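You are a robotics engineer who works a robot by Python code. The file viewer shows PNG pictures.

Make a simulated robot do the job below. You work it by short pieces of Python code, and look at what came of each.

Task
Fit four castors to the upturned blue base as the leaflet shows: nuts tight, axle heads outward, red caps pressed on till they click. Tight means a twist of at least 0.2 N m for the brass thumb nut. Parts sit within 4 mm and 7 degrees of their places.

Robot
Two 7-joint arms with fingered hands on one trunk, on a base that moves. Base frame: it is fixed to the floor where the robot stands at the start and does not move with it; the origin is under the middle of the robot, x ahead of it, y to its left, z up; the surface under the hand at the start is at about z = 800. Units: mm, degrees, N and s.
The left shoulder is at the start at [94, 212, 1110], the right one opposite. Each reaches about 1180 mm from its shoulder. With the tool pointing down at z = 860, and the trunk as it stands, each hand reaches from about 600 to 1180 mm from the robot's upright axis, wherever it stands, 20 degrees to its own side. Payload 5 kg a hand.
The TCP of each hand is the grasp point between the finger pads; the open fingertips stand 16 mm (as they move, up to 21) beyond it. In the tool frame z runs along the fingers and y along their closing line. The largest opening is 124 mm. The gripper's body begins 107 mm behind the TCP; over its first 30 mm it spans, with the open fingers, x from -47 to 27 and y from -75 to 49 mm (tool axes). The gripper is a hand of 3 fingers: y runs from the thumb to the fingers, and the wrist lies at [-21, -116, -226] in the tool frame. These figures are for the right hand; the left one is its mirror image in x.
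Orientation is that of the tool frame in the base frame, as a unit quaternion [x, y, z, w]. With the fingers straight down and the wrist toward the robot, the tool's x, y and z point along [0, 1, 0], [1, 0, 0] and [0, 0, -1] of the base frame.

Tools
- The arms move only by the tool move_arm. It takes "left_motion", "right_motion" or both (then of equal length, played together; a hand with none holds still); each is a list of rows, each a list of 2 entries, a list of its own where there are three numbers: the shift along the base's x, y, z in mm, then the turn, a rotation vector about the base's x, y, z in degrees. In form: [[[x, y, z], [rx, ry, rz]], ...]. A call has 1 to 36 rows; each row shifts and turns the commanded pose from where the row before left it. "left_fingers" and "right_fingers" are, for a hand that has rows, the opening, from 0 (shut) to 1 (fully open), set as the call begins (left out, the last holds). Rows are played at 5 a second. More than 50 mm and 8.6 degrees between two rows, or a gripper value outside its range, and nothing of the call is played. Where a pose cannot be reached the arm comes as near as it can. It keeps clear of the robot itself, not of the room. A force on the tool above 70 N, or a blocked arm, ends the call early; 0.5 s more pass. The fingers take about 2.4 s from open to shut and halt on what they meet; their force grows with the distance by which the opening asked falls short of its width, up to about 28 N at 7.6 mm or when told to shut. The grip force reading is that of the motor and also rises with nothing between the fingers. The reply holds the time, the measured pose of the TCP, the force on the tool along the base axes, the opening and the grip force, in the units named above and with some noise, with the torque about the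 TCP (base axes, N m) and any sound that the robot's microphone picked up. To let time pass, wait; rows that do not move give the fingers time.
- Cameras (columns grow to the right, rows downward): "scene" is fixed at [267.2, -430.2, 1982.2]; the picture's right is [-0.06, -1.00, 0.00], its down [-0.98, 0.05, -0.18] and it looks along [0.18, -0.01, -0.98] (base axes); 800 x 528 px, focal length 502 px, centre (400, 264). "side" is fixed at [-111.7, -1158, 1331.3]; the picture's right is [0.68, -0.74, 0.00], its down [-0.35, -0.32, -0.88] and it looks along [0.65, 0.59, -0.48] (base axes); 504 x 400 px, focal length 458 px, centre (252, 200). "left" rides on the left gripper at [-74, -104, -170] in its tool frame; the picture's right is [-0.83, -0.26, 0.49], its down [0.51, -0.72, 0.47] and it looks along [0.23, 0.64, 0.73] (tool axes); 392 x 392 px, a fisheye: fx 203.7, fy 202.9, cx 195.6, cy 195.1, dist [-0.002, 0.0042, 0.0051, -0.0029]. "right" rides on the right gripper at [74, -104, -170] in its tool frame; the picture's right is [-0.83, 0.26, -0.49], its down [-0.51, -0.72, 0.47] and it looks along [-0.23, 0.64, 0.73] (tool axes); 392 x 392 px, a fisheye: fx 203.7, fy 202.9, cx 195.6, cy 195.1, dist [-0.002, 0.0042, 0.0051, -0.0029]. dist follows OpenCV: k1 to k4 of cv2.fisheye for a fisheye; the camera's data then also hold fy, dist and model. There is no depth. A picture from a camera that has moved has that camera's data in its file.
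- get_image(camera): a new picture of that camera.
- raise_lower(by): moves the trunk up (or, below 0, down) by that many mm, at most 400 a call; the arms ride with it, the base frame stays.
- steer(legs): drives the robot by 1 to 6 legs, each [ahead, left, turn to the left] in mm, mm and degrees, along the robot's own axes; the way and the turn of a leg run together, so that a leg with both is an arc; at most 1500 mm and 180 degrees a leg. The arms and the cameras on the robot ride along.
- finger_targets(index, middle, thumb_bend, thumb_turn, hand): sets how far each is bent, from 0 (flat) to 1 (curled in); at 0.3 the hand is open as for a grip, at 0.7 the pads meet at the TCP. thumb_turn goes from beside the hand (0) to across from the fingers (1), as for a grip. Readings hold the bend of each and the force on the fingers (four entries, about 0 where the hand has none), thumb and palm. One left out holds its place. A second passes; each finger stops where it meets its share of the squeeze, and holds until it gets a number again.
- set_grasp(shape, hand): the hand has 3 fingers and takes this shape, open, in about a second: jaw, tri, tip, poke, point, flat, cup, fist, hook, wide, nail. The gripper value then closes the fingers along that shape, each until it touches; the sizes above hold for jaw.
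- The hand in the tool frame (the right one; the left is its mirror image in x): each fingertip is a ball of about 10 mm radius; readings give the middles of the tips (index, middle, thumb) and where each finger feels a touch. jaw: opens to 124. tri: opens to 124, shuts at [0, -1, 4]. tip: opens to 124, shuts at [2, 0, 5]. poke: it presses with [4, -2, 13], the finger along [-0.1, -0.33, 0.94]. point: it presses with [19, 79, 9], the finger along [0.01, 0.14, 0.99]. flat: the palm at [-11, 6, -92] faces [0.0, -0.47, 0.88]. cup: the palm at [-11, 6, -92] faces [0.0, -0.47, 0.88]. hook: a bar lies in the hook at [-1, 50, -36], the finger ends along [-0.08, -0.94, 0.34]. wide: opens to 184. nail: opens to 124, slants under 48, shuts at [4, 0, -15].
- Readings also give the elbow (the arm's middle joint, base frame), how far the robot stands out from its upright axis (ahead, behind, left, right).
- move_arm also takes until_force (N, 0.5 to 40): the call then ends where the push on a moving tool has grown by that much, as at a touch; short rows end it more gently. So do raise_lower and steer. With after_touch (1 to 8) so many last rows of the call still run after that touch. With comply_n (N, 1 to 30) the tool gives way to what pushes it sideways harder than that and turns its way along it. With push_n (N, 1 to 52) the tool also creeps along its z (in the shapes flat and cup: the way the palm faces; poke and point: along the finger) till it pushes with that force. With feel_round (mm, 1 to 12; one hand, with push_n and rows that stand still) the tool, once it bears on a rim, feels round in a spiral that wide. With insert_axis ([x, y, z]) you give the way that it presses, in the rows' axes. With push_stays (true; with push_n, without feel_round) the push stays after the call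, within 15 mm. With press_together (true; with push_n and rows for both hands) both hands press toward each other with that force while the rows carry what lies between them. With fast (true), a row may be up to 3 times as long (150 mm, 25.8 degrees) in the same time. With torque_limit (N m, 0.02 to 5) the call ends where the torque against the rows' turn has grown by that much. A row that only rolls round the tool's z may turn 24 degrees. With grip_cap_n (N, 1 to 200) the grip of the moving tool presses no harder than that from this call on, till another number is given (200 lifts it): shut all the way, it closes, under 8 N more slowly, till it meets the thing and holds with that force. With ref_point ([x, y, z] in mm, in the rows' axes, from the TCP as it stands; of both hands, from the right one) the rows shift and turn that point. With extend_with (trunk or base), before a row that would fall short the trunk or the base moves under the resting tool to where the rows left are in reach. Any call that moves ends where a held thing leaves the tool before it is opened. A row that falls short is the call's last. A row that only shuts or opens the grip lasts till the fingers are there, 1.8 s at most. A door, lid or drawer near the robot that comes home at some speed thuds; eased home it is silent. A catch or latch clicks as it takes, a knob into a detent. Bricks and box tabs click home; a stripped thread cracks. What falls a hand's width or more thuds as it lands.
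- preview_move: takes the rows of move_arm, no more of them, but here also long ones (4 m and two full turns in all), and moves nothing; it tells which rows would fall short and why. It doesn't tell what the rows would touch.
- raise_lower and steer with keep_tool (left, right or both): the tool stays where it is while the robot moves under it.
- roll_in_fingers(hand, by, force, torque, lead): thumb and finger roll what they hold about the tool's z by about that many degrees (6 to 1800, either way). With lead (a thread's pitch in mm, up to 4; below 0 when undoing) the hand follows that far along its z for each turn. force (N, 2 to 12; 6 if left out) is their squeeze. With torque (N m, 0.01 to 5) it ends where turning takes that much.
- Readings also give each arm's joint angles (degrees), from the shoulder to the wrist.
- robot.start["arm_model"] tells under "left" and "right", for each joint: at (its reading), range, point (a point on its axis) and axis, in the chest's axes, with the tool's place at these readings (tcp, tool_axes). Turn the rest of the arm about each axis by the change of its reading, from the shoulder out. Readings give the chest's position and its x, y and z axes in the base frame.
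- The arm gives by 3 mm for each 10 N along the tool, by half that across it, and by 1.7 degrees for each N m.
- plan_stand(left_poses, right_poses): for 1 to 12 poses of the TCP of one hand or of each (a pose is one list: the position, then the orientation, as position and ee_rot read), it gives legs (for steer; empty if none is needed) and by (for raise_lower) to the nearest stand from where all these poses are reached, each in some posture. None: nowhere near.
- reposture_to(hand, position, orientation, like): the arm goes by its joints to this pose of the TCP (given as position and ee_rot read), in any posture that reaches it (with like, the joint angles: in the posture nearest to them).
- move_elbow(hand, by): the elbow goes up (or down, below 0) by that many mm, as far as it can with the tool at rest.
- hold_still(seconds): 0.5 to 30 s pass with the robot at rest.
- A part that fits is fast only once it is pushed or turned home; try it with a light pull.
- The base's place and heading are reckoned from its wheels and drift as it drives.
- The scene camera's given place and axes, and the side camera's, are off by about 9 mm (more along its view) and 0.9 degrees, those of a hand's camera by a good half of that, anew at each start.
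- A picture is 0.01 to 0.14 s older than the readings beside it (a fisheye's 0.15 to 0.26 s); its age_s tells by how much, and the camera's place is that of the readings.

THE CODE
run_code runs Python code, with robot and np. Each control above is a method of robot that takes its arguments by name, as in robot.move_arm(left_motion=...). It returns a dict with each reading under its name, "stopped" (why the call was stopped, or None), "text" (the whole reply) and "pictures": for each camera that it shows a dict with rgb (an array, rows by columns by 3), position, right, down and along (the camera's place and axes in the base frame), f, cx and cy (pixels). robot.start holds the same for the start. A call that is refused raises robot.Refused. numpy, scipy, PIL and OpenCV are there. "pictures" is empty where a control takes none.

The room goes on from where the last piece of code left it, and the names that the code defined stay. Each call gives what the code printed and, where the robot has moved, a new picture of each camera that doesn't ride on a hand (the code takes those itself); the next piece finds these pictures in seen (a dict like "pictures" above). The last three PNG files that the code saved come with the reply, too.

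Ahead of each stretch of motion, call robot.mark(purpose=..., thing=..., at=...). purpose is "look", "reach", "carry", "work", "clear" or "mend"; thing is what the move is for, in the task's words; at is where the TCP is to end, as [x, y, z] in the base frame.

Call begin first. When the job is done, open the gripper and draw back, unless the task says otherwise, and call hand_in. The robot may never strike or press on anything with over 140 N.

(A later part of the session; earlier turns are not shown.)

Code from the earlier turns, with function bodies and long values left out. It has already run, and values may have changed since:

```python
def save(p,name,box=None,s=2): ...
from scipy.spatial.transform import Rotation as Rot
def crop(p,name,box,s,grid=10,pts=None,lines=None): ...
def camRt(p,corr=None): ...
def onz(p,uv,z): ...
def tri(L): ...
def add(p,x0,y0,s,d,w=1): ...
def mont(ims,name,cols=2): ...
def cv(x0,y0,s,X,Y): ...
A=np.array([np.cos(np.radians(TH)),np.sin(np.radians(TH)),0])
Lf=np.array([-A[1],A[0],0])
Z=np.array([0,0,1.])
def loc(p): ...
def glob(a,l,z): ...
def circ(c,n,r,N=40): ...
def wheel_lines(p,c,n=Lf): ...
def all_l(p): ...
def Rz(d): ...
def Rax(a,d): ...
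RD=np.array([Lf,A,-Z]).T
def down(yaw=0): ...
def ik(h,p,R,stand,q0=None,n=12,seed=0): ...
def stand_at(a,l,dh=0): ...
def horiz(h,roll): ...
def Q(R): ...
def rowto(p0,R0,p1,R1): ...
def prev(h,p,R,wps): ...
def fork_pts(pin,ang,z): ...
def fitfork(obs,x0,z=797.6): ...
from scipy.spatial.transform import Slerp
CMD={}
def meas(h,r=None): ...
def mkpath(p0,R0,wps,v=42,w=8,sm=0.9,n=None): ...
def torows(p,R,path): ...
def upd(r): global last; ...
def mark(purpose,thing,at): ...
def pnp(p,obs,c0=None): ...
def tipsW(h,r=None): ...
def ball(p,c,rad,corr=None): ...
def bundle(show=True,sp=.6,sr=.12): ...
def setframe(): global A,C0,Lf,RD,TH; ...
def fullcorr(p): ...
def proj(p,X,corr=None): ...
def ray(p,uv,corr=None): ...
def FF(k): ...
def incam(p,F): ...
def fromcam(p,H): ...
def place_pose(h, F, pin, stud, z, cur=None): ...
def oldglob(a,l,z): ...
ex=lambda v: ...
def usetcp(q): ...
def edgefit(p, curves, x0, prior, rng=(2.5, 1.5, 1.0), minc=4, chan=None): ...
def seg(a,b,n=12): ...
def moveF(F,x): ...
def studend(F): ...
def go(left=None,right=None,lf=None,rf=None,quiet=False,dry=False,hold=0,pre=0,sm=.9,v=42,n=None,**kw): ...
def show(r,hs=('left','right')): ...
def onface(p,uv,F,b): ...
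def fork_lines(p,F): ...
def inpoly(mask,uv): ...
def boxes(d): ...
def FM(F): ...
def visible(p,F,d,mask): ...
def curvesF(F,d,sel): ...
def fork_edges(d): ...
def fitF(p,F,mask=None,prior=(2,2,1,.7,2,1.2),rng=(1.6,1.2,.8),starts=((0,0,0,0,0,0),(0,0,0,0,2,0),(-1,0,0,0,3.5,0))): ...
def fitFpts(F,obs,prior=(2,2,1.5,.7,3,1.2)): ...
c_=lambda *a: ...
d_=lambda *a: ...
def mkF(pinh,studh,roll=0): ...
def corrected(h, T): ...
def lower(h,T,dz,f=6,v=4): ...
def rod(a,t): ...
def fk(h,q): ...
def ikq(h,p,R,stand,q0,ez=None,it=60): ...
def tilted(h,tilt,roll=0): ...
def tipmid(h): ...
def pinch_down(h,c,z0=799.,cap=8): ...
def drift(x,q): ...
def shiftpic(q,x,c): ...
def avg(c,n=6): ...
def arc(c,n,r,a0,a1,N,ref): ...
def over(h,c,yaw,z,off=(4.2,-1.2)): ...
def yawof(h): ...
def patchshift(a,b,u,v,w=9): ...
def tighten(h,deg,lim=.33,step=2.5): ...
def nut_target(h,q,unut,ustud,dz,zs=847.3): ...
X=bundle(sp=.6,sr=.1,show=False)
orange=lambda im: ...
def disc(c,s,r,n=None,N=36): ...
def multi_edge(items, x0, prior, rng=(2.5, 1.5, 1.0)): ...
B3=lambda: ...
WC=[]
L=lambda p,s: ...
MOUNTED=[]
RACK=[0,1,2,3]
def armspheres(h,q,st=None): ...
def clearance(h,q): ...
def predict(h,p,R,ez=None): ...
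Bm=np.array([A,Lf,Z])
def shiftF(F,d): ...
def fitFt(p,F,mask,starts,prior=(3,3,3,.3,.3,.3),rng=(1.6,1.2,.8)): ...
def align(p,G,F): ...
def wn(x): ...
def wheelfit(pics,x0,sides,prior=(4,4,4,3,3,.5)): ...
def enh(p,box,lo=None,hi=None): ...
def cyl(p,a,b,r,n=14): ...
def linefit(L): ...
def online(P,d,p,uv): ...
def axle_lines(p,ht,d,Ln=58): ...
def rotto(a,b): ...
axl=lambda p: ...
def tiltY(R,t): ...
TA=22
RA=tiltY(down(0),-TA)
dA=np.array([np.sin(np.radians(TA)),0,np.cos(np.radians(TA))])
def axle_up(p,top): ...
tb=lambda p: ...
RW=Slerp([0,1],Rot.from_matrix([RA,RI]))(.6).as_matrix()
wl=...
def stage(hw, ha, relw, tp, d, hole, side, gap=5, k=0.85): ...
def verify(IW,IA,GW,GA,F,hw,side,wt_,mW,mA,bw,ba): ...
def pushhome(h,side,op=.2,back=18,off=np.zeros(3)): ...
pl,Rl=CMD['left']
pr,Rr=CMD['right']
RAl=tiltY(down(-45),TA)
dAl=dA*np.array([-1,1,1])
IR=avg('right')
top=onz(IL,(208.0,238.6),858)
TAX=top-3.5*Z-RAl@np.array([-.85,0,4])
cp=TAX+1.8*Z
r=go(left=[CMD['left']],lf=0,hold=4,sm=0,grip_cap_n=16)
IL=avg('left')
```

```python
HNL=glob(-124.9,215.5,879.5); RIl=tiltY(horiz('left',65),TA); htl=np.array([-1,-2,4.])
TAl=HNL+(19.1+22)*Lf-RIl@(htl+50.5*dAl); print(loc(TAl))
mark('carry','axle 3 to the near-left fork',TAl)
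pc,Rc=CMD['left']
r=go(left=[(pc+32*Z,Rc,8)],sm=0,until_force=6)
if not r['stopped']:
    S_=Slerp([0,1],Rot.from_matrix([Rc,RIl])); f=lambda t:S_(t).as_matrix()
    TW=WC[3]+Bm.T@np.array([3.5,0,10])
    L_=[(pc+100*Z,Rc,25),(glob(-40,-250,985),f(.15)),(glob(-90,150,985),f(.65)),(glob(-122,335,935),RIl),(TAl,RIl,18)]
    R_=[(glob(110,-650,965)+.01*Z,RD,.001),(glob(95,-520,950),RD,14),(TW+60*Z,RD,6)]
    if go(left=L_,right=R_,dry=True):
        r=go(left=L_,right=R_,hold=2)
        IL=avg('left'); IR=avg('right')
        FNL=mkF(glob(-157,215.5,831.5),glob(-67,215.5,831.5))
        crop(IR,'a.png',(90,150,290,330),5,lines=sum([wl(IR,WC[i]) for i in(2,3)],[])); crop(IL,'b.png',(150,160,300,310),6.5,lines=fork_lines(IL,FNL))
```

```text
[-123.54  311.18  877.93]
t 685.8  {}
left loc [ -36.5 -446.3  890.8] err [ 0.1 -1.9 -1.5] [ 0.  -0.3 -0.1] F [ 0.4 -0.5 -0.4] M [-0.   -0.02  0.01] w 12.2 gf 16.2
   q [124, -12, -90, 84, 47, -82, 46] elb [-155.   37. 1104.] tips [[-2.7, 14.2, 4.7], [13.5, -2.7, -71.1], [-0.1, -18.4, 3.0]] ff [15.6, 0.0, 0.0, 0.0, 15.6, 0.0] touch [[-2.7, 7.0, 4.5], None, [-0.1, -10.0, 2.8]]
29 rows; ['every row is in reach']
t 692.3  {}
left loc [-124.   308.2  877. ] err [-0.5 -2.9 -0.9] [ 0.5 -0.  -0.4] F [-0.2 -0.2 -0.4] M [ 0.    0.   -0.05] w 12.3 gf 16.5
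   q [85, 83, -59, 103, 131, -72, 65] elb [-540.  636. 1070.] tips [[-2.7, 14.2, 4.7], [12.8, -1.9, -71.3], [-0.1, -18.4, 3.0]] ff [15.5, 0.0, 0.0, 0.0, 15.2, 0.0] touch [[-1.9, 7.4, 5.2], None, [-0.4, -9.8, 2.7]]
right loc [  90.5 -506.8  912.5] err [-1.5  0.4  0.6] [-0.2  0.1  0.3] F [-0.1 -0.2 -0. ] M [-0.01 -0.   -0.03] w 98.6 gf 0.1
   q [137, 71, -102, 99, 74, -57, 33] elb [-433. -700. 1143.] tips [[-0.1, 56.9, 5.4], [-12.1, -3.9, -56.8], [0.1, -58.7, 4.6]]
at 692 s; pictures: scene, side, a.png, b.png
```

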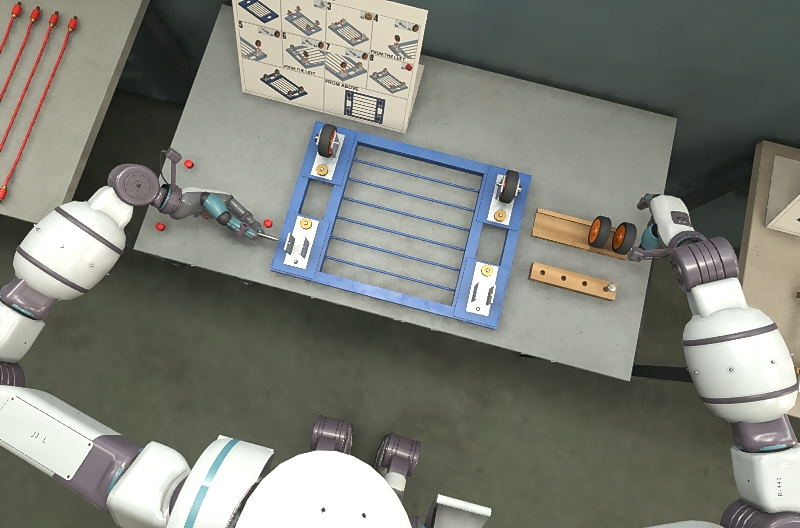

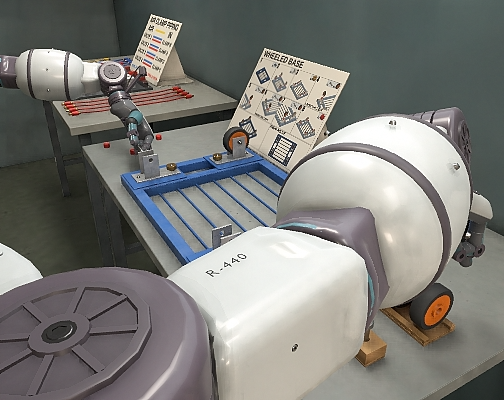

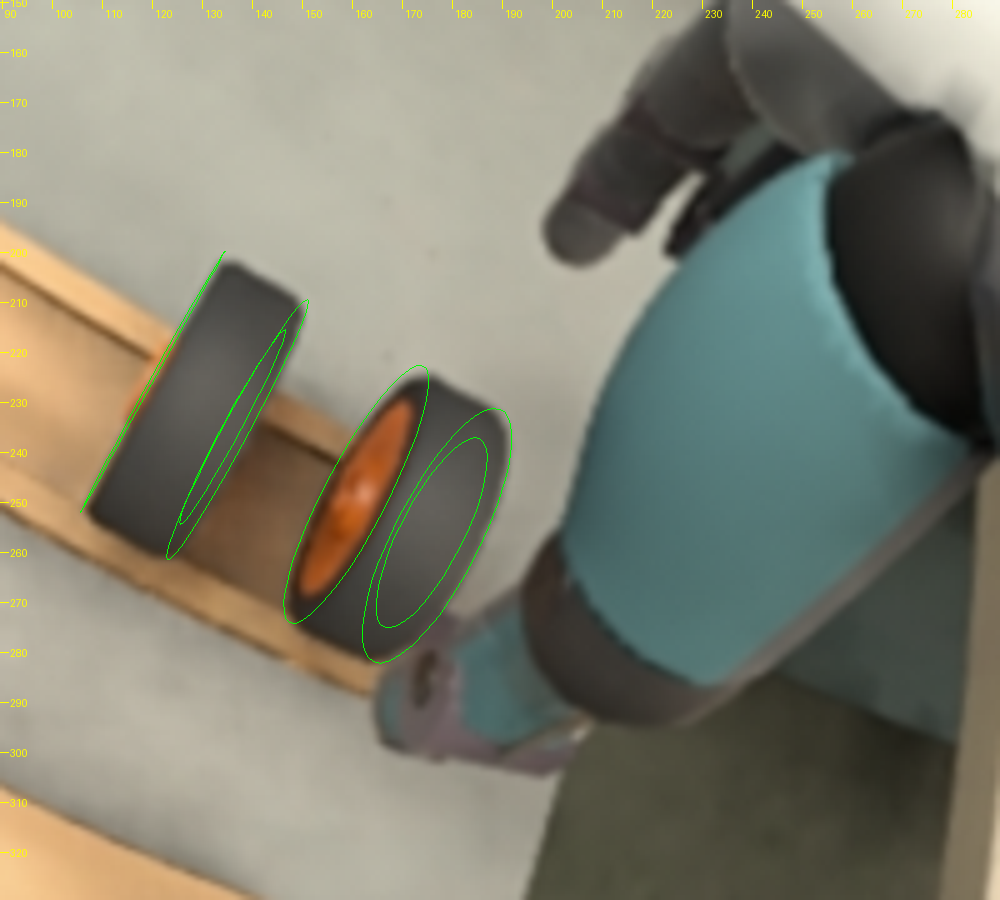

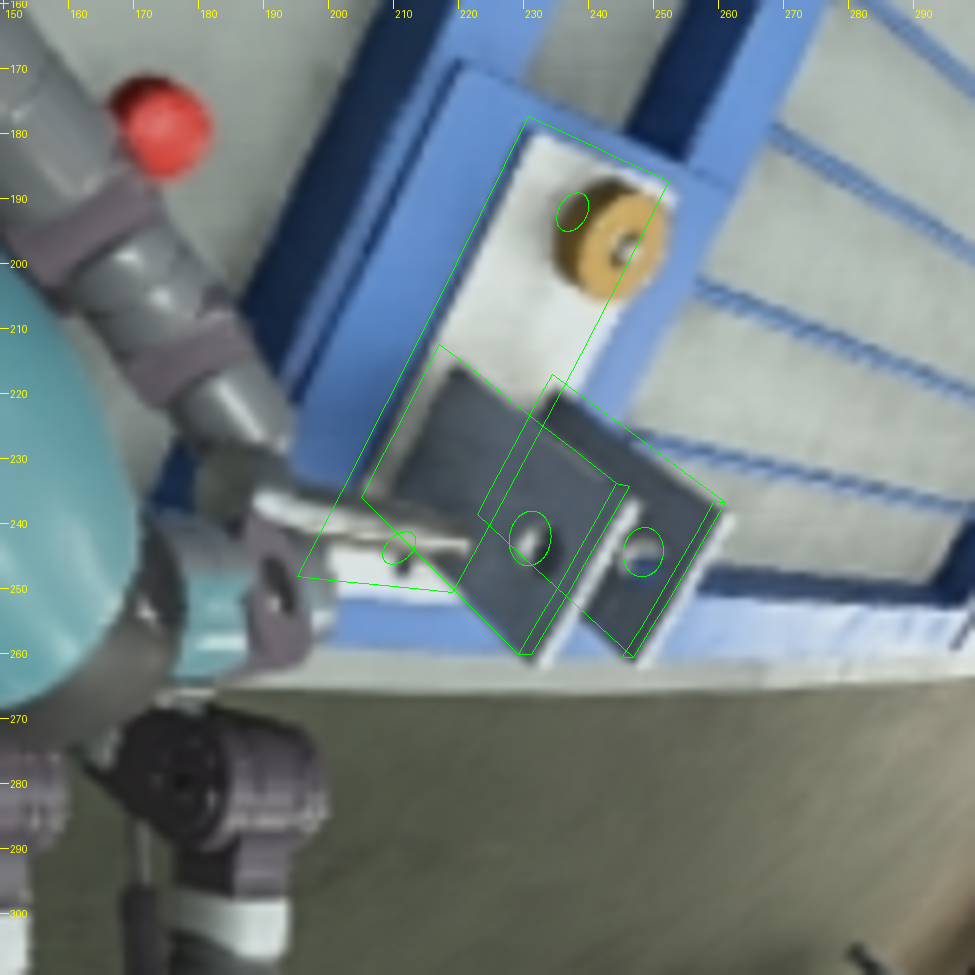

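```python
IL0=IL
def pickwheel(h,I,i,side):
    x,_=wheelfit([I],[*loc(WC[i]),0,0,0],[side],prior=(3,3,1,1,1,.1))
    wc=glob(x[0],x[1],841.9); e=meas(h)[0]-CMD[h][0]
    cp=wc+Bm.T@np.array([3.8,0,10.3])-.5*e
    go(**{h:[(cp+22*Z,RD,14)]},sm=0,quiet=True)
    go(**{h:[(cp,RD,5)]},sm=0,until_force=5)
    pc,Rc=CMD[h]
    r=go(**{h:[(pc-1.5*Z,Rc,1.5)],h[0]+'f':0},pre=1,hold=3,sm=0,grip_cap_n=16)
    I=avg(h); x,lw=wheelfit([I],[*loc(wc),0,0,0],[side],prior=(3,3,3,3,3,.1))
    p,R=meas(h); w_=R.T@(glob(*x[:3])-p); print('in tool',w_)
    crop(I,'a.png',(130,170,260,300),6,lines=lw[0]); return w_
mark('reach','wheel 4',TW)
wtR=pickwheel('right',IR,3,1)
```

```text
wheel [  87.88 -507.37  841.68    0.17   -0.26   -0.01] [(48, 48, 0.1)]
t 694.6  {}
right loc [  91.4 -507.5  852.8] err [-1.   0.1  0.9] [-0.2  0.1  0.3] F [0.2 0.6 0.6] M [ 0.01 -0.01 -0.01] w 98.6 gf 0.0
   q [132, 71, -103, 99, 70, -52, 36] elb [-427. -699. 1130.] tips [[-0.1, 56.9, 5.4], [-12.1, -3.9, -56.8], [0.1, -58.7, 4.6]] ff [0.1, 0.4, 0.0, 0.1, 0.0, 0.0] touch [None, [-10.9, 1.2, -27.4], None]
t 697.4  {}
right loc [  91.2 -507.5  851.4] err [-1.2  0.   1. ] [-0.2  0.3  0.3] F [-1.1  0.2  2.2] M [0.01 0.03 0.02] w 67.1 gf 15.6
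   q [132, 71, -103, 99, 70, -52, 36] elb [-427. -699. 1130.] tips [[0.5, 38.1, 5.1], [-12.9, -5.0, -68.0], [0.4, -50.3, 4.2]] ff [14.7, 0.0, 0.0, 0.0, 15.6, 0.0] touch [[0.4, 31.0, 4.9], None, [-0.2, -43.2, 5.5]]
wheel [  86.48 -507.72  842.32    0.13   -0.45    0.01] [(48, 48, 0.1)]
in tool [-0.14 -4.71  9.11]
at 697 s; pictures: scene, side, a.png
```

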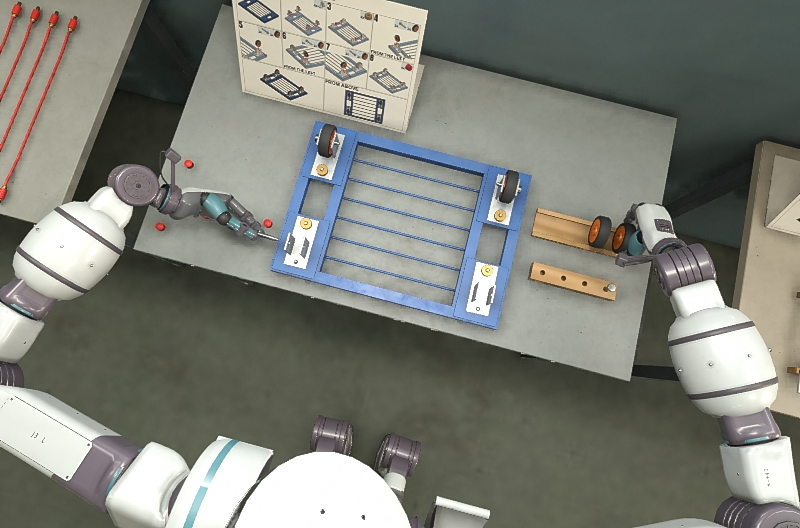

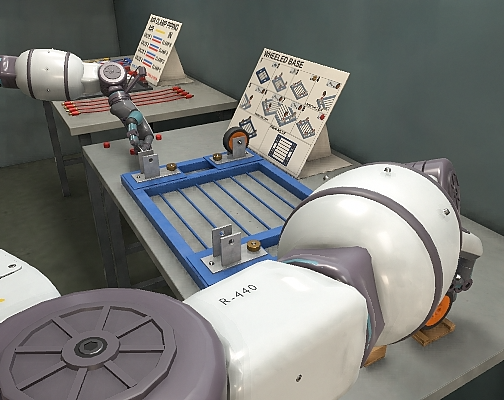

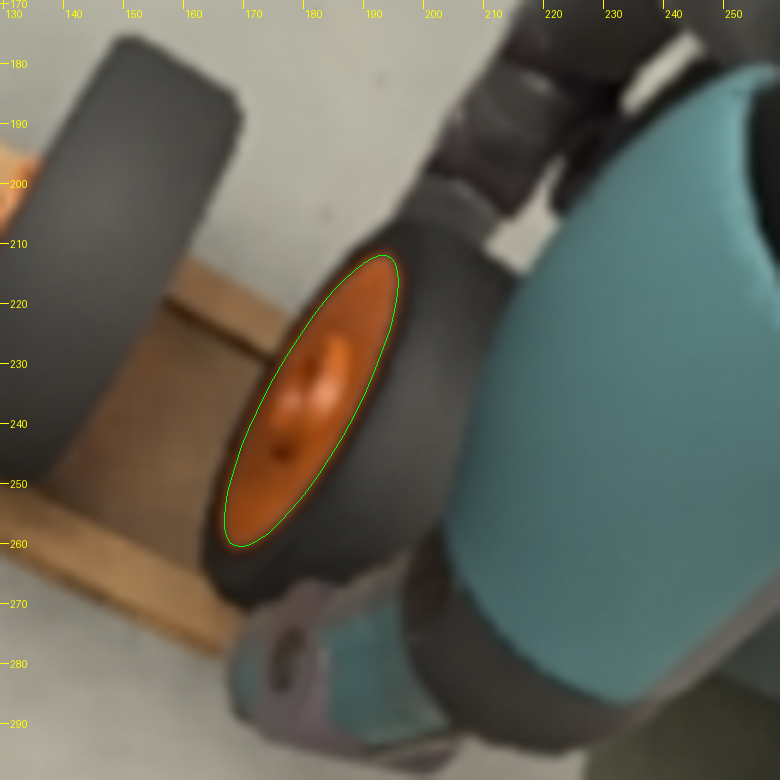

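```python
RACK.remove(3)
TWr=HNL+58*Z-RD@wtR+Bm.T@np.array([0,-2,0]); pc,Rc=CMD['right']
mark('carry','wheel 4 to the near-left fork',TWr)
r=go(right=[(pc+25*Z,RD,12),(glob(85,-500,965),RD,32),(glob(-15,-270,980),RD),(glob(-112,170,970),RD),(TWr+6*Z,RD,25),(TWr,RD,8)],hold=2)
IL,IR=avg('left'),avg('right')
crop(IL,'b.png',(160,160,330,310),6,lines=fork_lines(IL,FNL)); crop(IR,'a.png',(80,150,250,320),6,lines=fork_lines(IR,FNL))
```

```text
t 703.3  {}
right loc [-121.2  215.3  946.8] err [-1.   1.7  0.2] [-0.2  0.1  0.3] F [-0.3  0.3 -1.2] M [ 0.01  0.   -0.01] w 66.6 gf 16.7
   q [142, 2, -96, 109, 69, -90, 108] elb [-160. -235. 1245.] tips [[0.5, 38.1, 5.1], [-12.0, -2.9, -71.0], [1.4, -50.3, 3.6]] ff [13.9, 0.0, 0.1, 0.0, 13.5, 0.1] touch [[0.0, 31.8, 5.2], None, [1.1, -41.6, 5.7]]
at 703 s; pictures: scene, side, b.png, a.png
```

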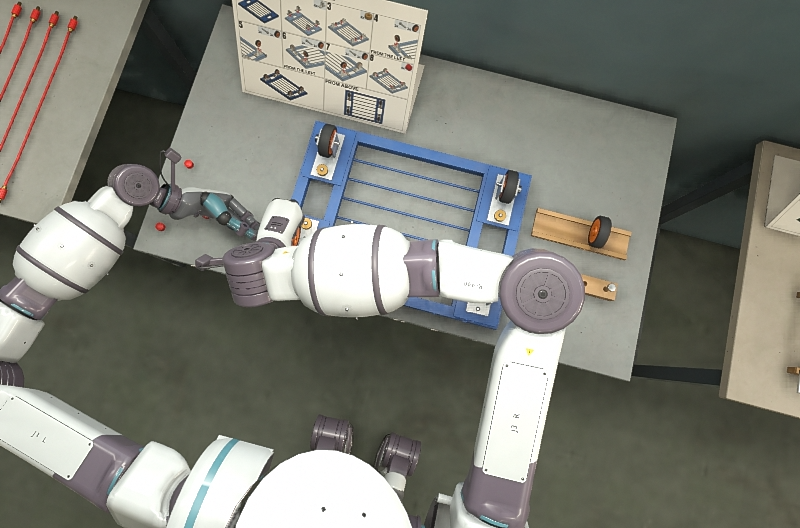

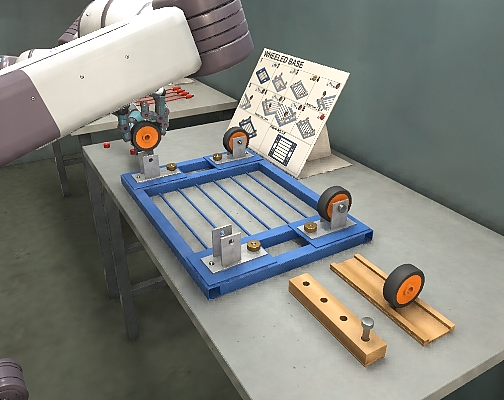

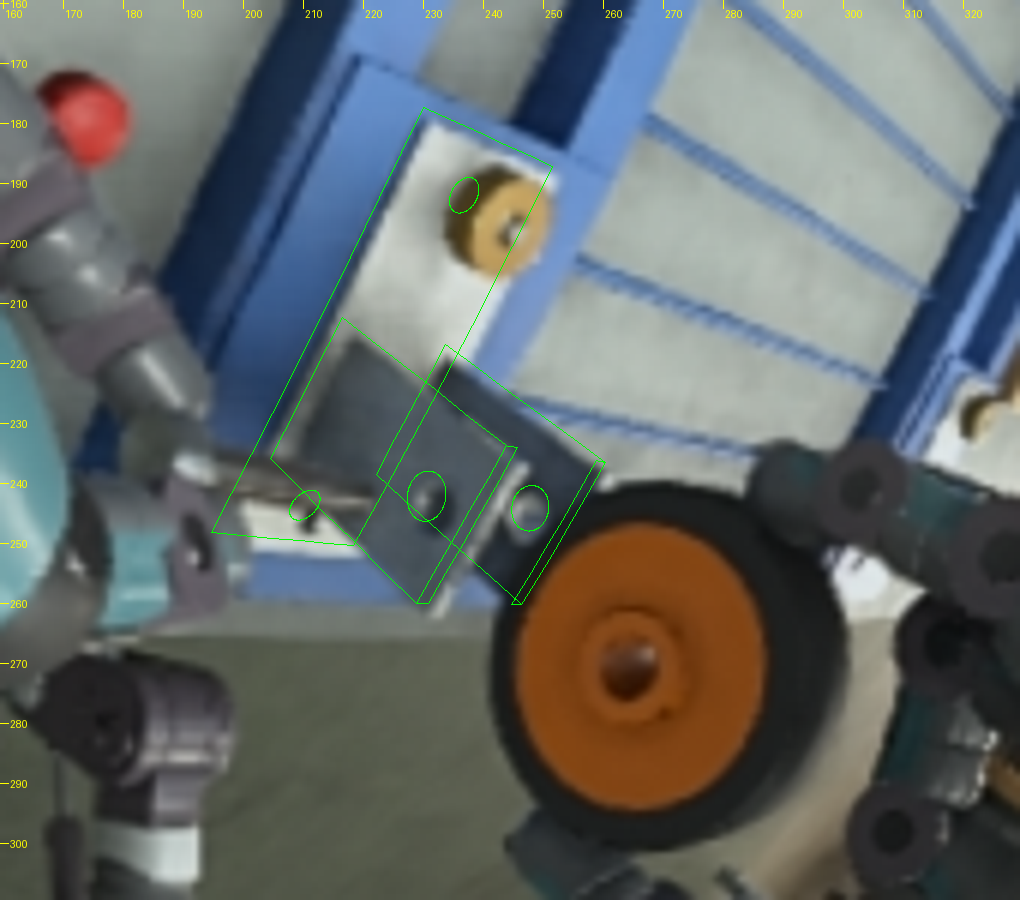

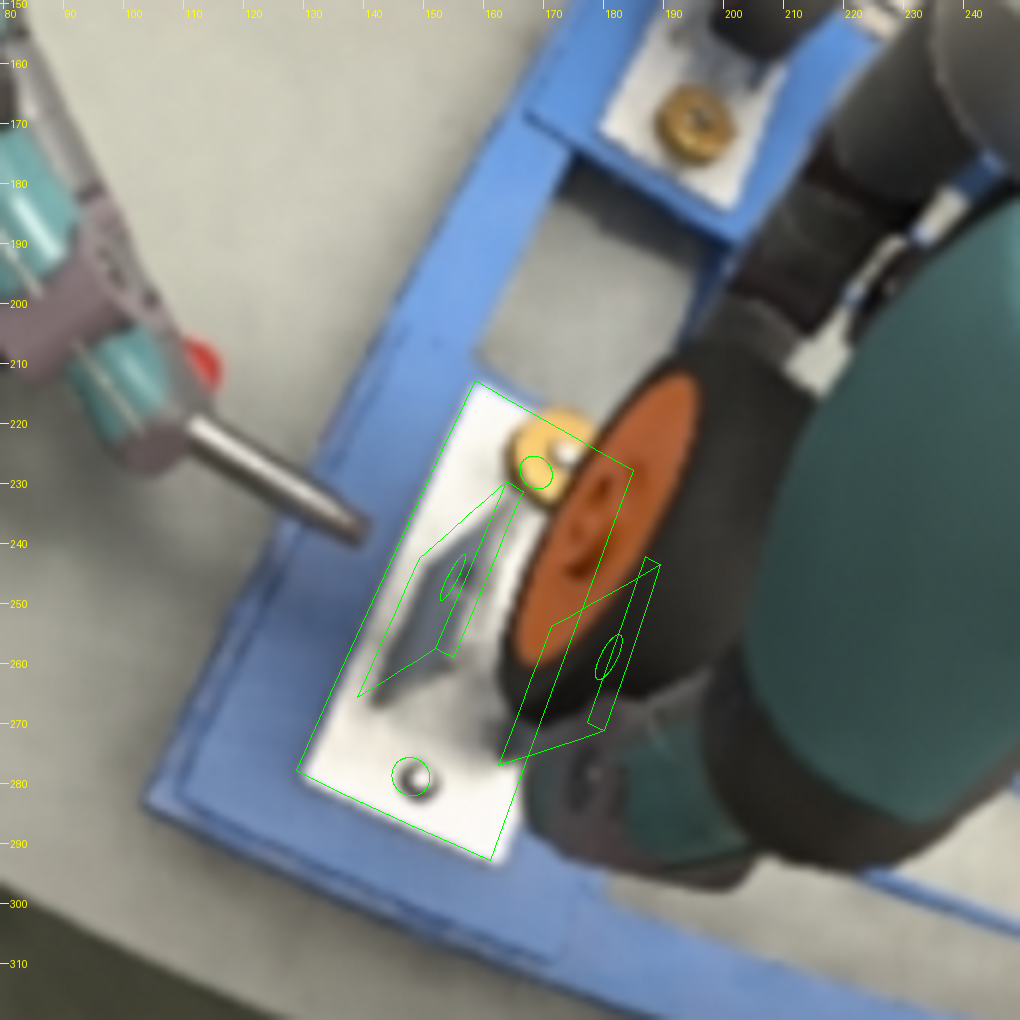

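```python
mRw=[(165,238),(163,222),(175,214),(200,195),(260,200),(260,300),(185,300),(167,290),(163,265)]
mLa=[(222,240),(195,232),(185,215),(160,215),(160,270),(202,262),(202,245),(222,247)]
GR,lr=fitFt(IR,FNL,mRw,[(0,-2.5,0),(0,-3,-2)]); GL,ll=fitFt(IL,FNL,mLa,[(-2,-1,2),(-3,-2,1)])
pw=loc(meas('right')[0]+meas('right')[1]@wtR); print('wheel by tool',pw)
x1,lw1=wheelfit([IR],[*pw,0,0,0],[1]); x2,lw2=wheelfit([IL],[*(pw+loc(GL(32,0,48))-loc(GR(32,0,48))),0,0,0],[1],prior=(4,4,4,1,1,.1))
print('rel R',x1[:3]-loc(GR(32,0,48)),'rel L',x2[:3]-loc(GL(32,0,48)))
JL,JR=align(IL,GL,FNL),align(IR,GR,FNL)
def predaxle(h,G,F,ht_,d_):
    p,R=meas(h); o1,M1=FM(G); o2,M2=FM(F); dR=M2@M1.T; d=dR@R@d_; ht=o2+dR@(p+R@ht_-o1)-3.5*d; print('predicted head top',loc(ht),'dir',np.degrees(Bm@d)); return ht,d
ht,d=predaxle('left',GL,FNL,htl,dAl)
bl=(175,220,230,260); br=(95,205,150,250)
crop(enh(JL,bl,30,190),'a.png',bl,18,grid=5,lines=axle_lines(JL,ht,d,54)); crop(enh(JR,br,20,190),'b.png',br,18,grid=5,lines=axle_lines(JR,ht,d,54))
mont([crop(IL,None,(190,170,300,300),6,lines=ll+lw2[0]),crop(IR,None,(110,190,220,320),6,lines=lr+lw1[0])],'c.png')
```

```text
(0, -2.5, 0) [-0.46  0.37  0.44  0.11 -0.11  0.76] (253, 284, 0.19) hole [-125.5  213.3  879.9]
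   (0, -3, -2) [-0.44  0.86  2.35  0.11 -0.12  0.76] (255, 287, 0.2) hole [-125.5  213.3  879.8]
   (-2, -1, 2) [-0.29 -2.57 -0.   -0.27  0.63  0.6 ] (276, 373, 0.19) hole [-127.2  212.   881.5]
   (-3, -2, 1) [ 0.71 -1.57  1.   -0.26  0.62  0.58] (277, 372, 0.19) hole [-127.2  212.   881.5]
wheel by tool [-125.88  215.11  937.71]
wheel [-125.67  215.73  936.98   -0.34    0.49   -0.06] [(48, 48, 0.09)]
wheel [-126.75  215.7   939.24   -0.35    0.15    0.01] [(48, 48, 0.05)]
rel R [-0.19  2.39 57.04] rel L [ 0.41  3.72 57.73]
predicted head top [-122.02  311.13  877.13] dir [ -0.97 -57.29  -0.28]
at 703 s; pictures: a.png, b.png, c.png
```

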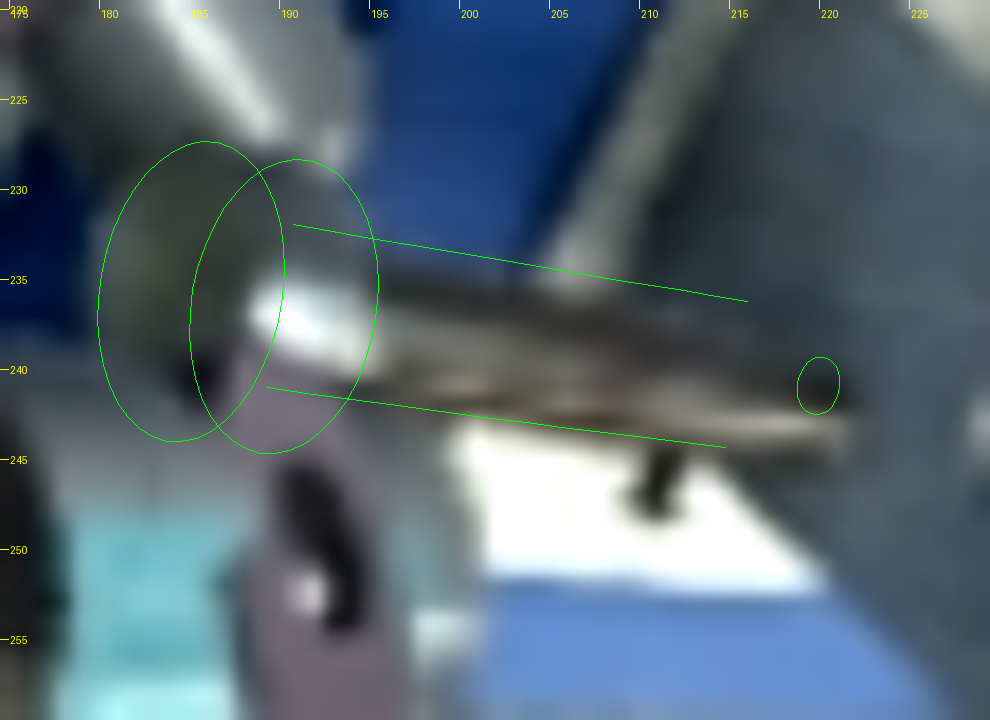

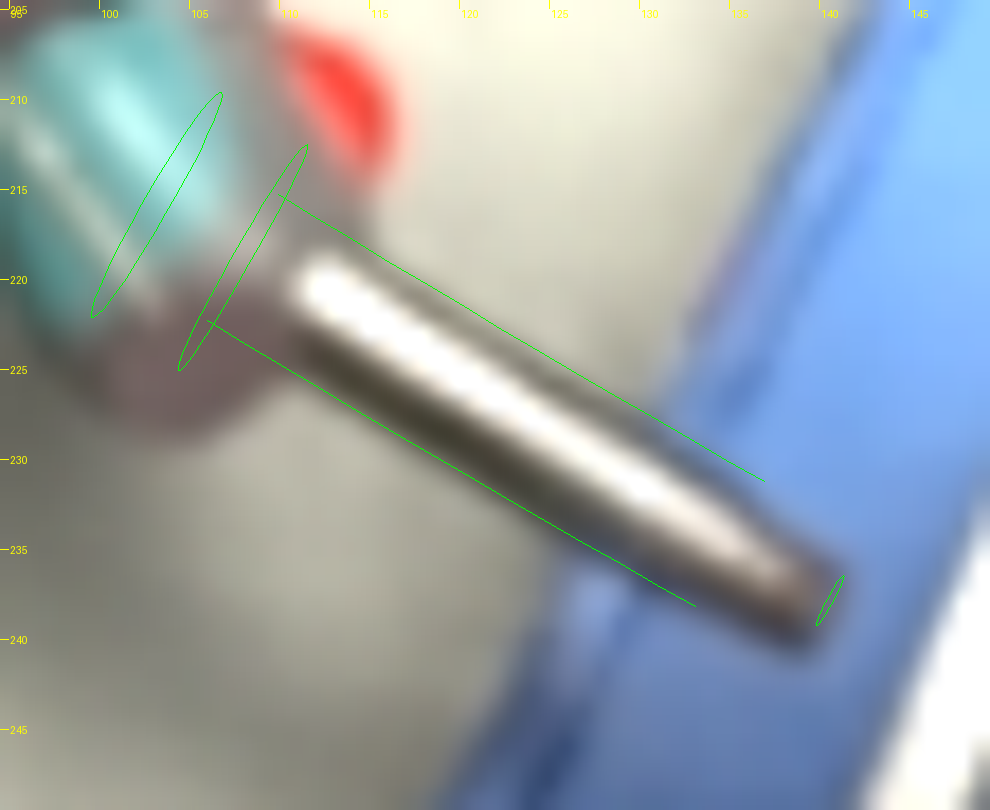

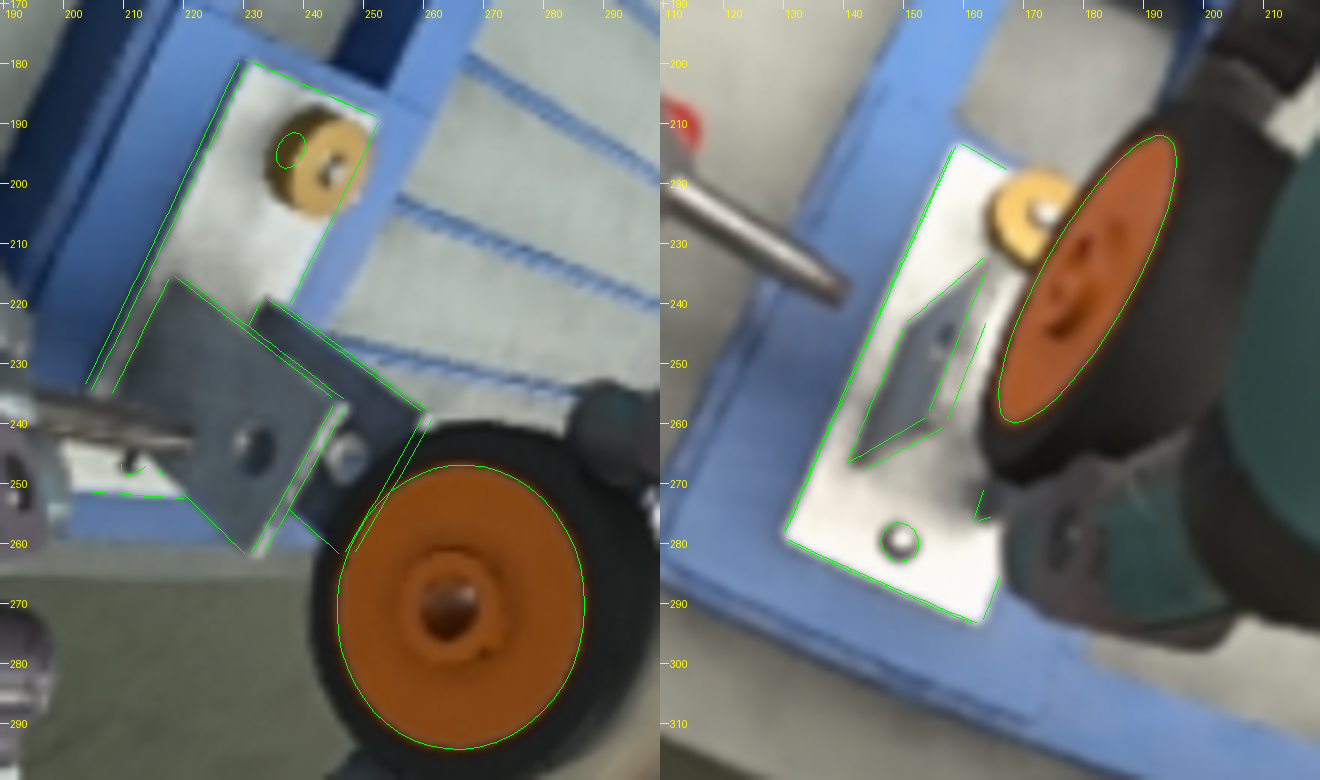

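```python
tp=tri([(JL,(220.6,242.0)),(JR,(140,238.5))]); print(loc(tp),proj(JL,tp[None]),proj(JR,tp[None]))
ht2=tri([(JL,(184.9,235.8)),(JR,(103.2,216.2))]); print(loc(ht2))
d=tp-ht2; print(np.linalg.norm(d)); d/=np.linalg.norm(d); print(np.degrees(Bm@d))
if abs(np.degrees(Bm@d)[[0,2]]).max()<5:
    mark('carry','wheel 4 between the near-left cheeks',HNL-RD@wtR)
    r=stage('right','left',[0,2.7,56.8],tp,d,FNL(32,0,48),1)
    IL,IR=avg('left'),avg('right')
    mW=[(190,205),(230,200),(230,300),(172,295),(166,280),(163,262),(172,252),(180,246)]
    GR2,GL2,JR,JL=verify(IR,IL,GR,GL,FNL,'right',1,wtR,mW,mLa,(125,195,190,250),(175,212,252,272))
```

```text
[-124.02  257.22  878.07] [[220.1  242.19]] [[140.48 238.29]]
[-122.29  310.95  876.89]
53.76385352727024
[ -1.84 -57.25   1.26]
t 706.3  {}
left loc [-126.9  292.2  879.8] err [-1.  -1.4 -0.5] [ 0.1 -0.3 -0.2] F [-0.2  0.5 -0.4] M [-0.01 -0.04  0.03] w 12.3 gf 16.0
   q [87, 84, -61, 106, 130, -69, 68] elb [-543.  637. 1074.] tips [[-2.7, 14.2, 4.7], [12.8, -1.9, -71.3], [-0.1, -18.4, 3.0]] ff [15.6, 0.0, 0.0, 0.0, 15.2, 0.0] touch [[-0.9, 6.8, 5.4], None, [-0.9, -9.7, 3.2]]
right loc [-121.8  212.4  889.8] err [-1.6  1.4 -0. ] [-0.2  0.1  0.3] F [ 0.6  0.5 -1.4] M [0.03 0.04 0.01] w 66.6 gf 16.4
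   q [138, 1, -100, 110, 64, -89, 111] elb [-149. -234. 1216.] tips [[0.5, 38.1, 5.1], [-12.0, -2.9, -71.0], [-0.4, -49.3, 3.6]] ff [14.2, 0.1, 0.0, 0.1, 13.6, 0.1] touch [[0.6, 32.3, 5.3], None, [0.3, -42.3, 6.9]]
   (0, 0, 0) [-0.87 -0.97 -0.46 -0.17 -0.36  0.05] (240, 275, 0.2) hole [-126.4  212.4  879.5]
   (0, 0, 0) [-0.84  0.42  0.58 -0.07 -0.22  0.25] (213, 363, 0.21) hole [-128.   212.4  882.1]
wheel [-124.89  216.34  880.6    -1.47    0.35    0.02] [(32, 48, 0.09)]
hub - hole [0.11 0.84 1.1 ]
at 706 s; pictures: scene, side, a.png, b.png
```

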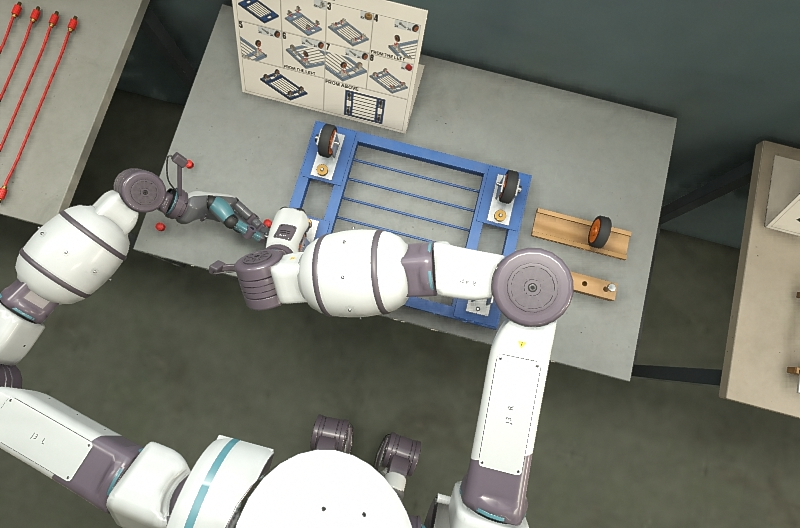

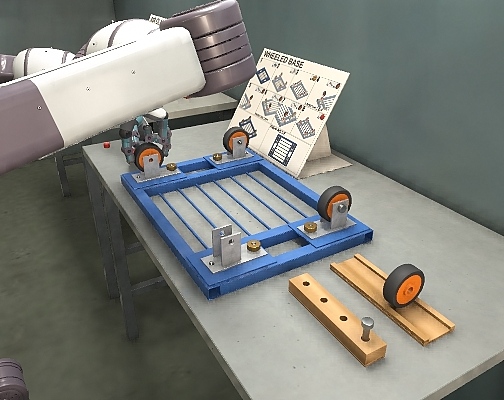

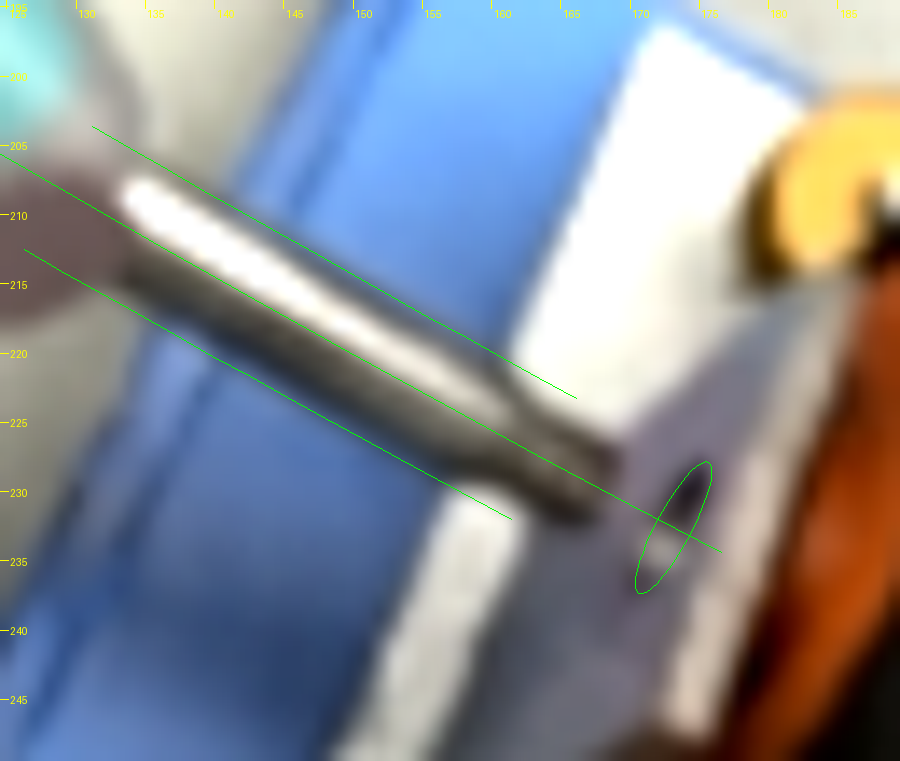

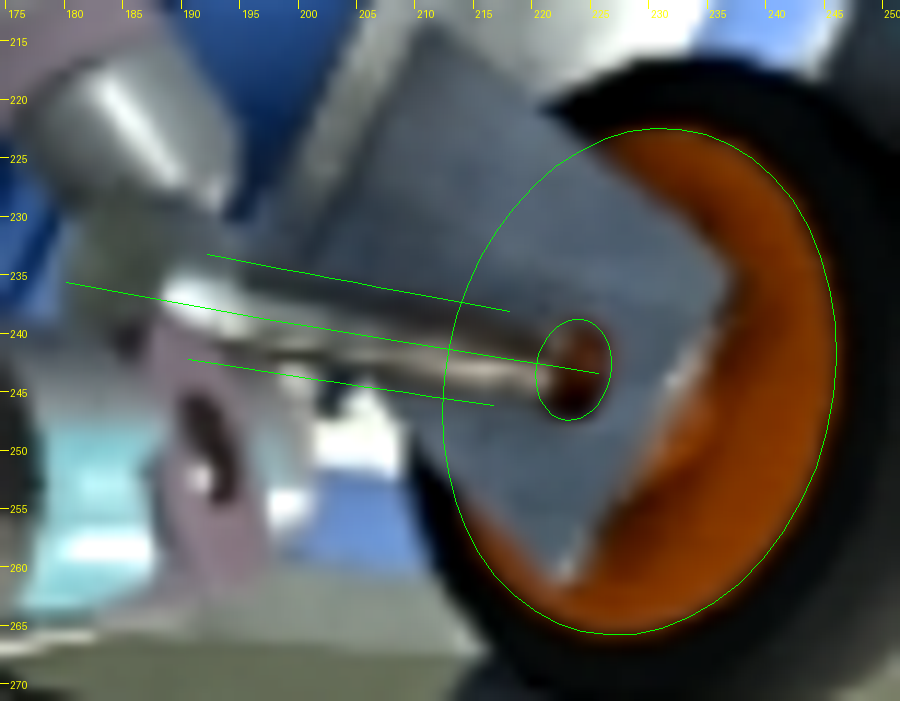

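```python
def insert(ha,hw,side,da,dw,travel=43):
    pc,Rc=CMD[ha]; p0=meas(ha)[0]; pw_,Rw_=CMD[hw]; da=Bm.T@np.array(da,float); dw=Bm.T@np.array(dw,float)
    r=go(**{ha:[(pc+da-2*side*Lf,Rc,2),(pc+da-travel*side*Lf,Rc,4)],hw:[(pw_+dw,Rw_,1),(pw_+dw+.01*A,Rw_,.001)]},sm=0,hold=1,until_force=7)
    print('moved',Bm@(meas(ha)[0]-p0)); return r
mark('work','axle through near-left fork and wheel',meas('left')[0]-43*Lf)
r=insert('left','right',1,[-.4,0,.2],[0,0,-.7])
IL,IR=avg('left'),avg('right')
mont([crop(IL,None,(150,190,250,290),8),crop(IR,None,(120,180,220,280),8)],'a.png')
```

```text
t 709.2  {}
left loc [-126.7  250.   878.6] err [-0.4 -0.6 -1.9] [ 0.1 -0.3 -0.2] F [-0.5  2.7  0.1] M [0.02 0.02 0.01] w 12.2 gf 16.0
   q [87, 82, -60, 110, 127, -66, 73] elb [-529.  633. 1064.] tips [[-2.7, 14.2, 4.7], [12.8, -1.9, -71.3], [-0.6, -17.9, 2.2]] ff [17.9, 0.0, 0.1, 0.0, 15.1, 0.0] touch [[-2.7, 9.5, 6.4], None, [-1.3, -10.5, 2.7]]
right loc [-121.6  212.6  889.4] err [-1.5  1.7  0.3] [-0.2  0.1  0.3] F [ 0.4 -0.4 -0.5] M [ 0.03 -0.01  0.  ] w 66.6 gf 15.8
   q [138, 1, -100, 110, 64, -89, 111] elb [-149. -231. 1216.] tips [[0.5, 38.1, 5.1], [-12.0, -2.9, -71.0], [-0.4, -49.3, 3.6]] ff [14.1, 0.0, 0.0, 0.0, 13.5, 0.1] touch [[0.4, 31.8, 4.5], None, [0.1, -41.8, 5.9]]
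moved [  0.21 -42.19  -1.2 ]
at 709 s; pictures: scene, side, a.png
```

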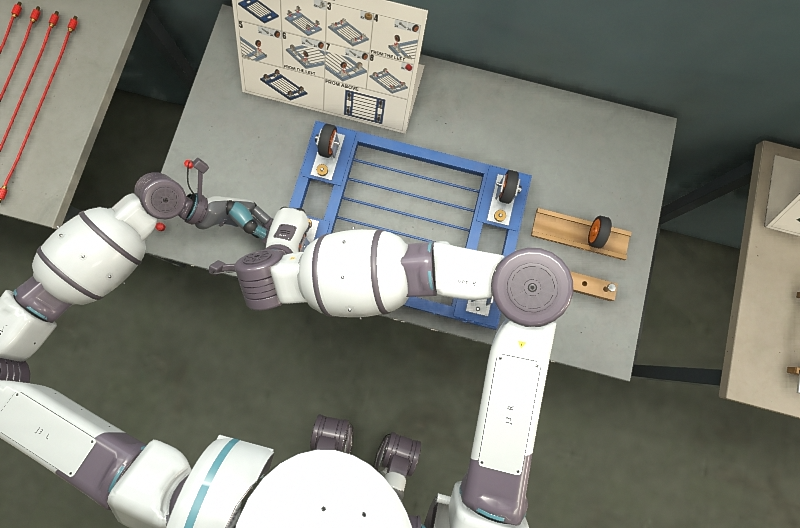

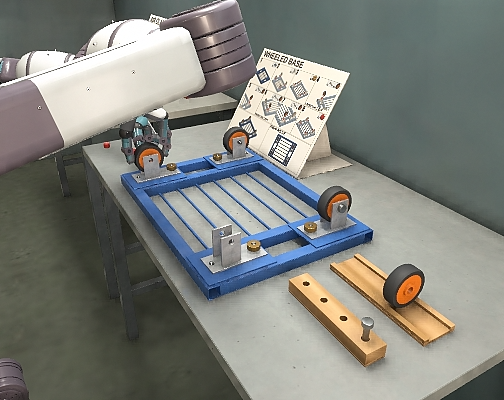

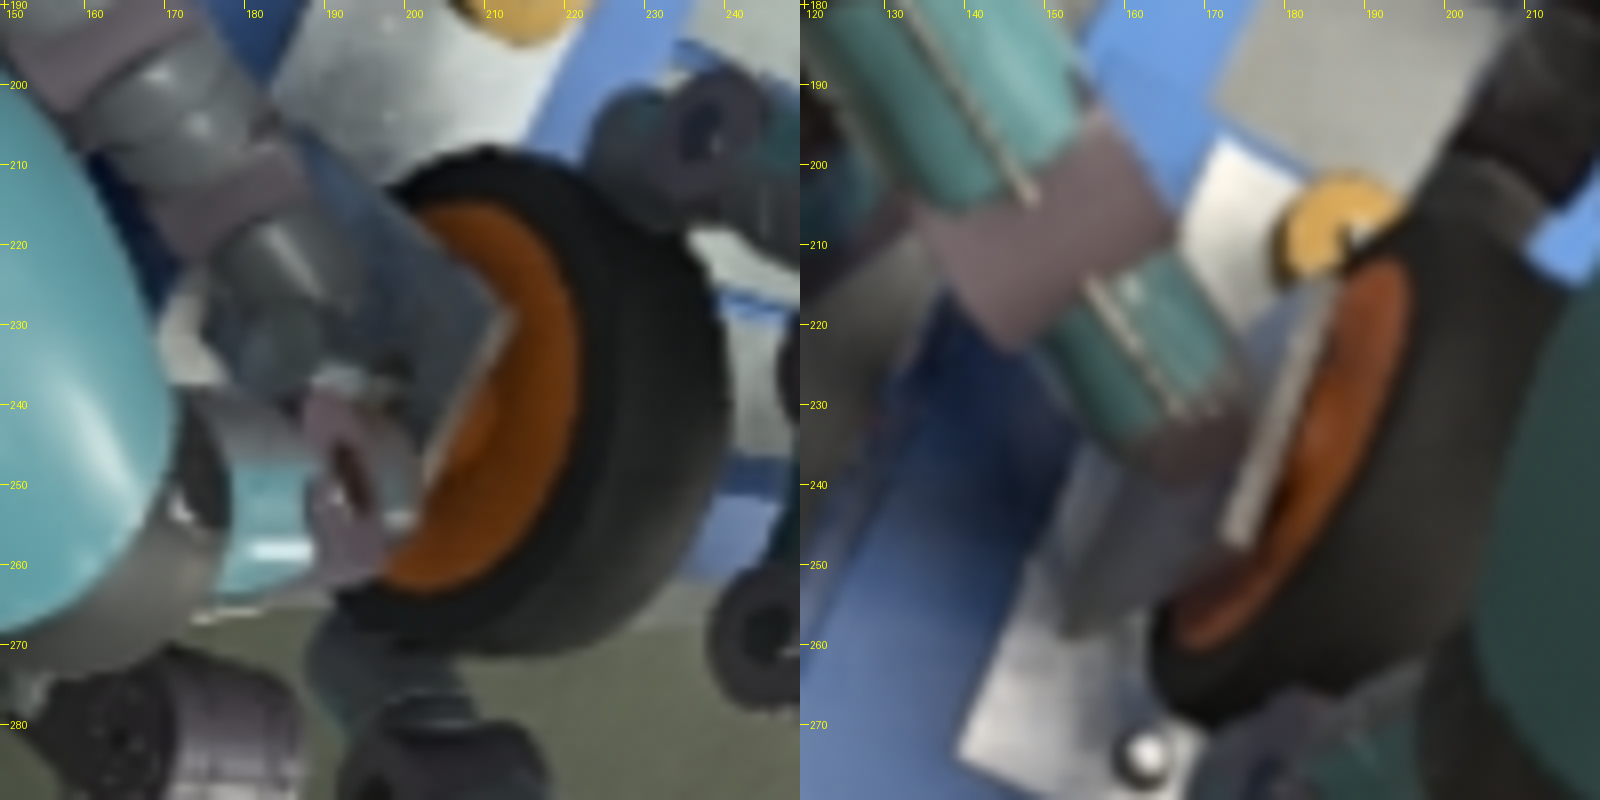

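```python
mark('work','push near-left axle head home',meas('left')[0]+3*Lf)
r=pushhome('left',1)
IL,IR=avg('left'),avg('right')
mont([crop(IL,None,(150,190,250,290),8),crop(IR,None,(120,180,220,280),8)],'a.png')
for k in(RA,tiltY(down(-20),-TA),tiltY(down(-35),-TA),tiltY(down(-35),-35)): print(predict('right',X['ax4'],k,1130))
for roll in(60,75): print(predict('right',glob(-125,-310,879.5),tiltY(horiz('right',roll),-TA),1130),predict('right',glob(40,-610,965),tiltY(horiz('right',roll),-TA),1130))
```

```text
t 713.2  {}
left loc [-127.5  266.8  879.9] err [-1.2 -1.7 -0.6] [ 0.  -0.3 -0.4] F [-0.   0.   0.2] M [-0.01 -0.01 -0.02] w 0.0 gf 15.8
   q [86, 82, -60, 108, 128, -68, 71] elb [-533.  634. 1066.] tips [[-3.7, 6.8, 5.1], [11.8, -4.7, -63.3], [0.6, -8.7, 2.9]]
t 715.2 STOP stopped in row 7 (left hand): the force on the tool changed by as much as was asked; the commanded pose now lies on the row's line, as far along as th {}
left loc [-125.4  253.4  879.7] err [0. 0. 0.] [0. 0. 0.] F [-0.4  2.9  0.3] M [0.02 0.01 0.02] w 0.0 gf 16.1
   q [90, 82, -63, 110, 128, -66, 72] elb [-529.  637. 1069.] tips [[-3.7, 6.8, 5.1], [11.6, -2.3, -71.4], [0.6, -8.7, 2.9]]
right loc [-121.   212.2  890.1] err [-0.8  1.3  1. ] [-0.2  0.1  0.3] F [-0.8 -0.8 -1.7] M [0.   0.   0.03] w 66.6 gf 16.5
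   q [138, 1, -100, 110, 64, -89, 111] elb [-149. -232. 1213.] tips [[0.5, 38.1, 5.1], [-12.0, -2.9, -71.0], [-0.4, -49.3, 3.6]] ff [14.0, 0.0, 0.0, 0.0, 13.2, 0.0] touch [[-0.7, 32.1, 6.2], None, [-0.2, -42.3, 5.6]]
moved [  2.13 -13.4   -0.2 ]
(0, [139.0, 78.0, -110.0, 124.0, 47.0, -73.0, 48.0], [-482.0, -719.0, 1130.0], [(186, 'axles', 9), (208, 'table', 7), (208, 'table', 9)])
(0, [134.0, 72.0, -105.0, 121.0, 47.0, -89.0, 65.0], [-435.0, -703.0, 1130.0], [(175, 'axles', 9), (190, 'NR', 9), (205, 'axles', 8)])
(0, [136.0, 67.0, -108.0, 118.0, 51.0, -98.0, 78.0], [-401.0, -687.0, 1141.0], [(168, 'axles', 9), (179, 'NR', 9), (194, 'axles', 8)])
(0, [139.0, 60.0, -115.0, 115.0, 52.0, -105.0, 76.0], [-353.0, -657.0, 1163.0], [(144, 'NR', 9), (145, 'axles', 9), (172, 'axles', 8)])
(0, [143.0, 81.0, -122.0, 113.0, 135.0, -54.0, 65.0], [-506.0, -726.0, 1126.0], [(118, 'axles', 9), (145, 'table', 9), (162, 'table', 7)]) (0, [129.0, 64.0, -100.0, 49.0, 143.0, -97.0, 40.0], [-377.0, -675.0, 1123.0], [(263, 'table', 6), (264, 'table', 5), (277, 'table', 4)])
(0, [139.0, 77.0, -119.0, 108.0, 140.0, -64.0, 73.0], [-474.0, -717.0, 1128.0], [(103, 'axles', 9), (141, 'table', 9), (148, 'axles', 8)]) (0, [130.0, 58.0, -105.0, 38.0, 144.0, -109.0, 47.0], [-329.0, -643.0, 1125.0], [(256, 'table', 5), (256, 'table', 6), (261, 'table', 2)])
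at 715 s; pictures: scene, side, a.png
```

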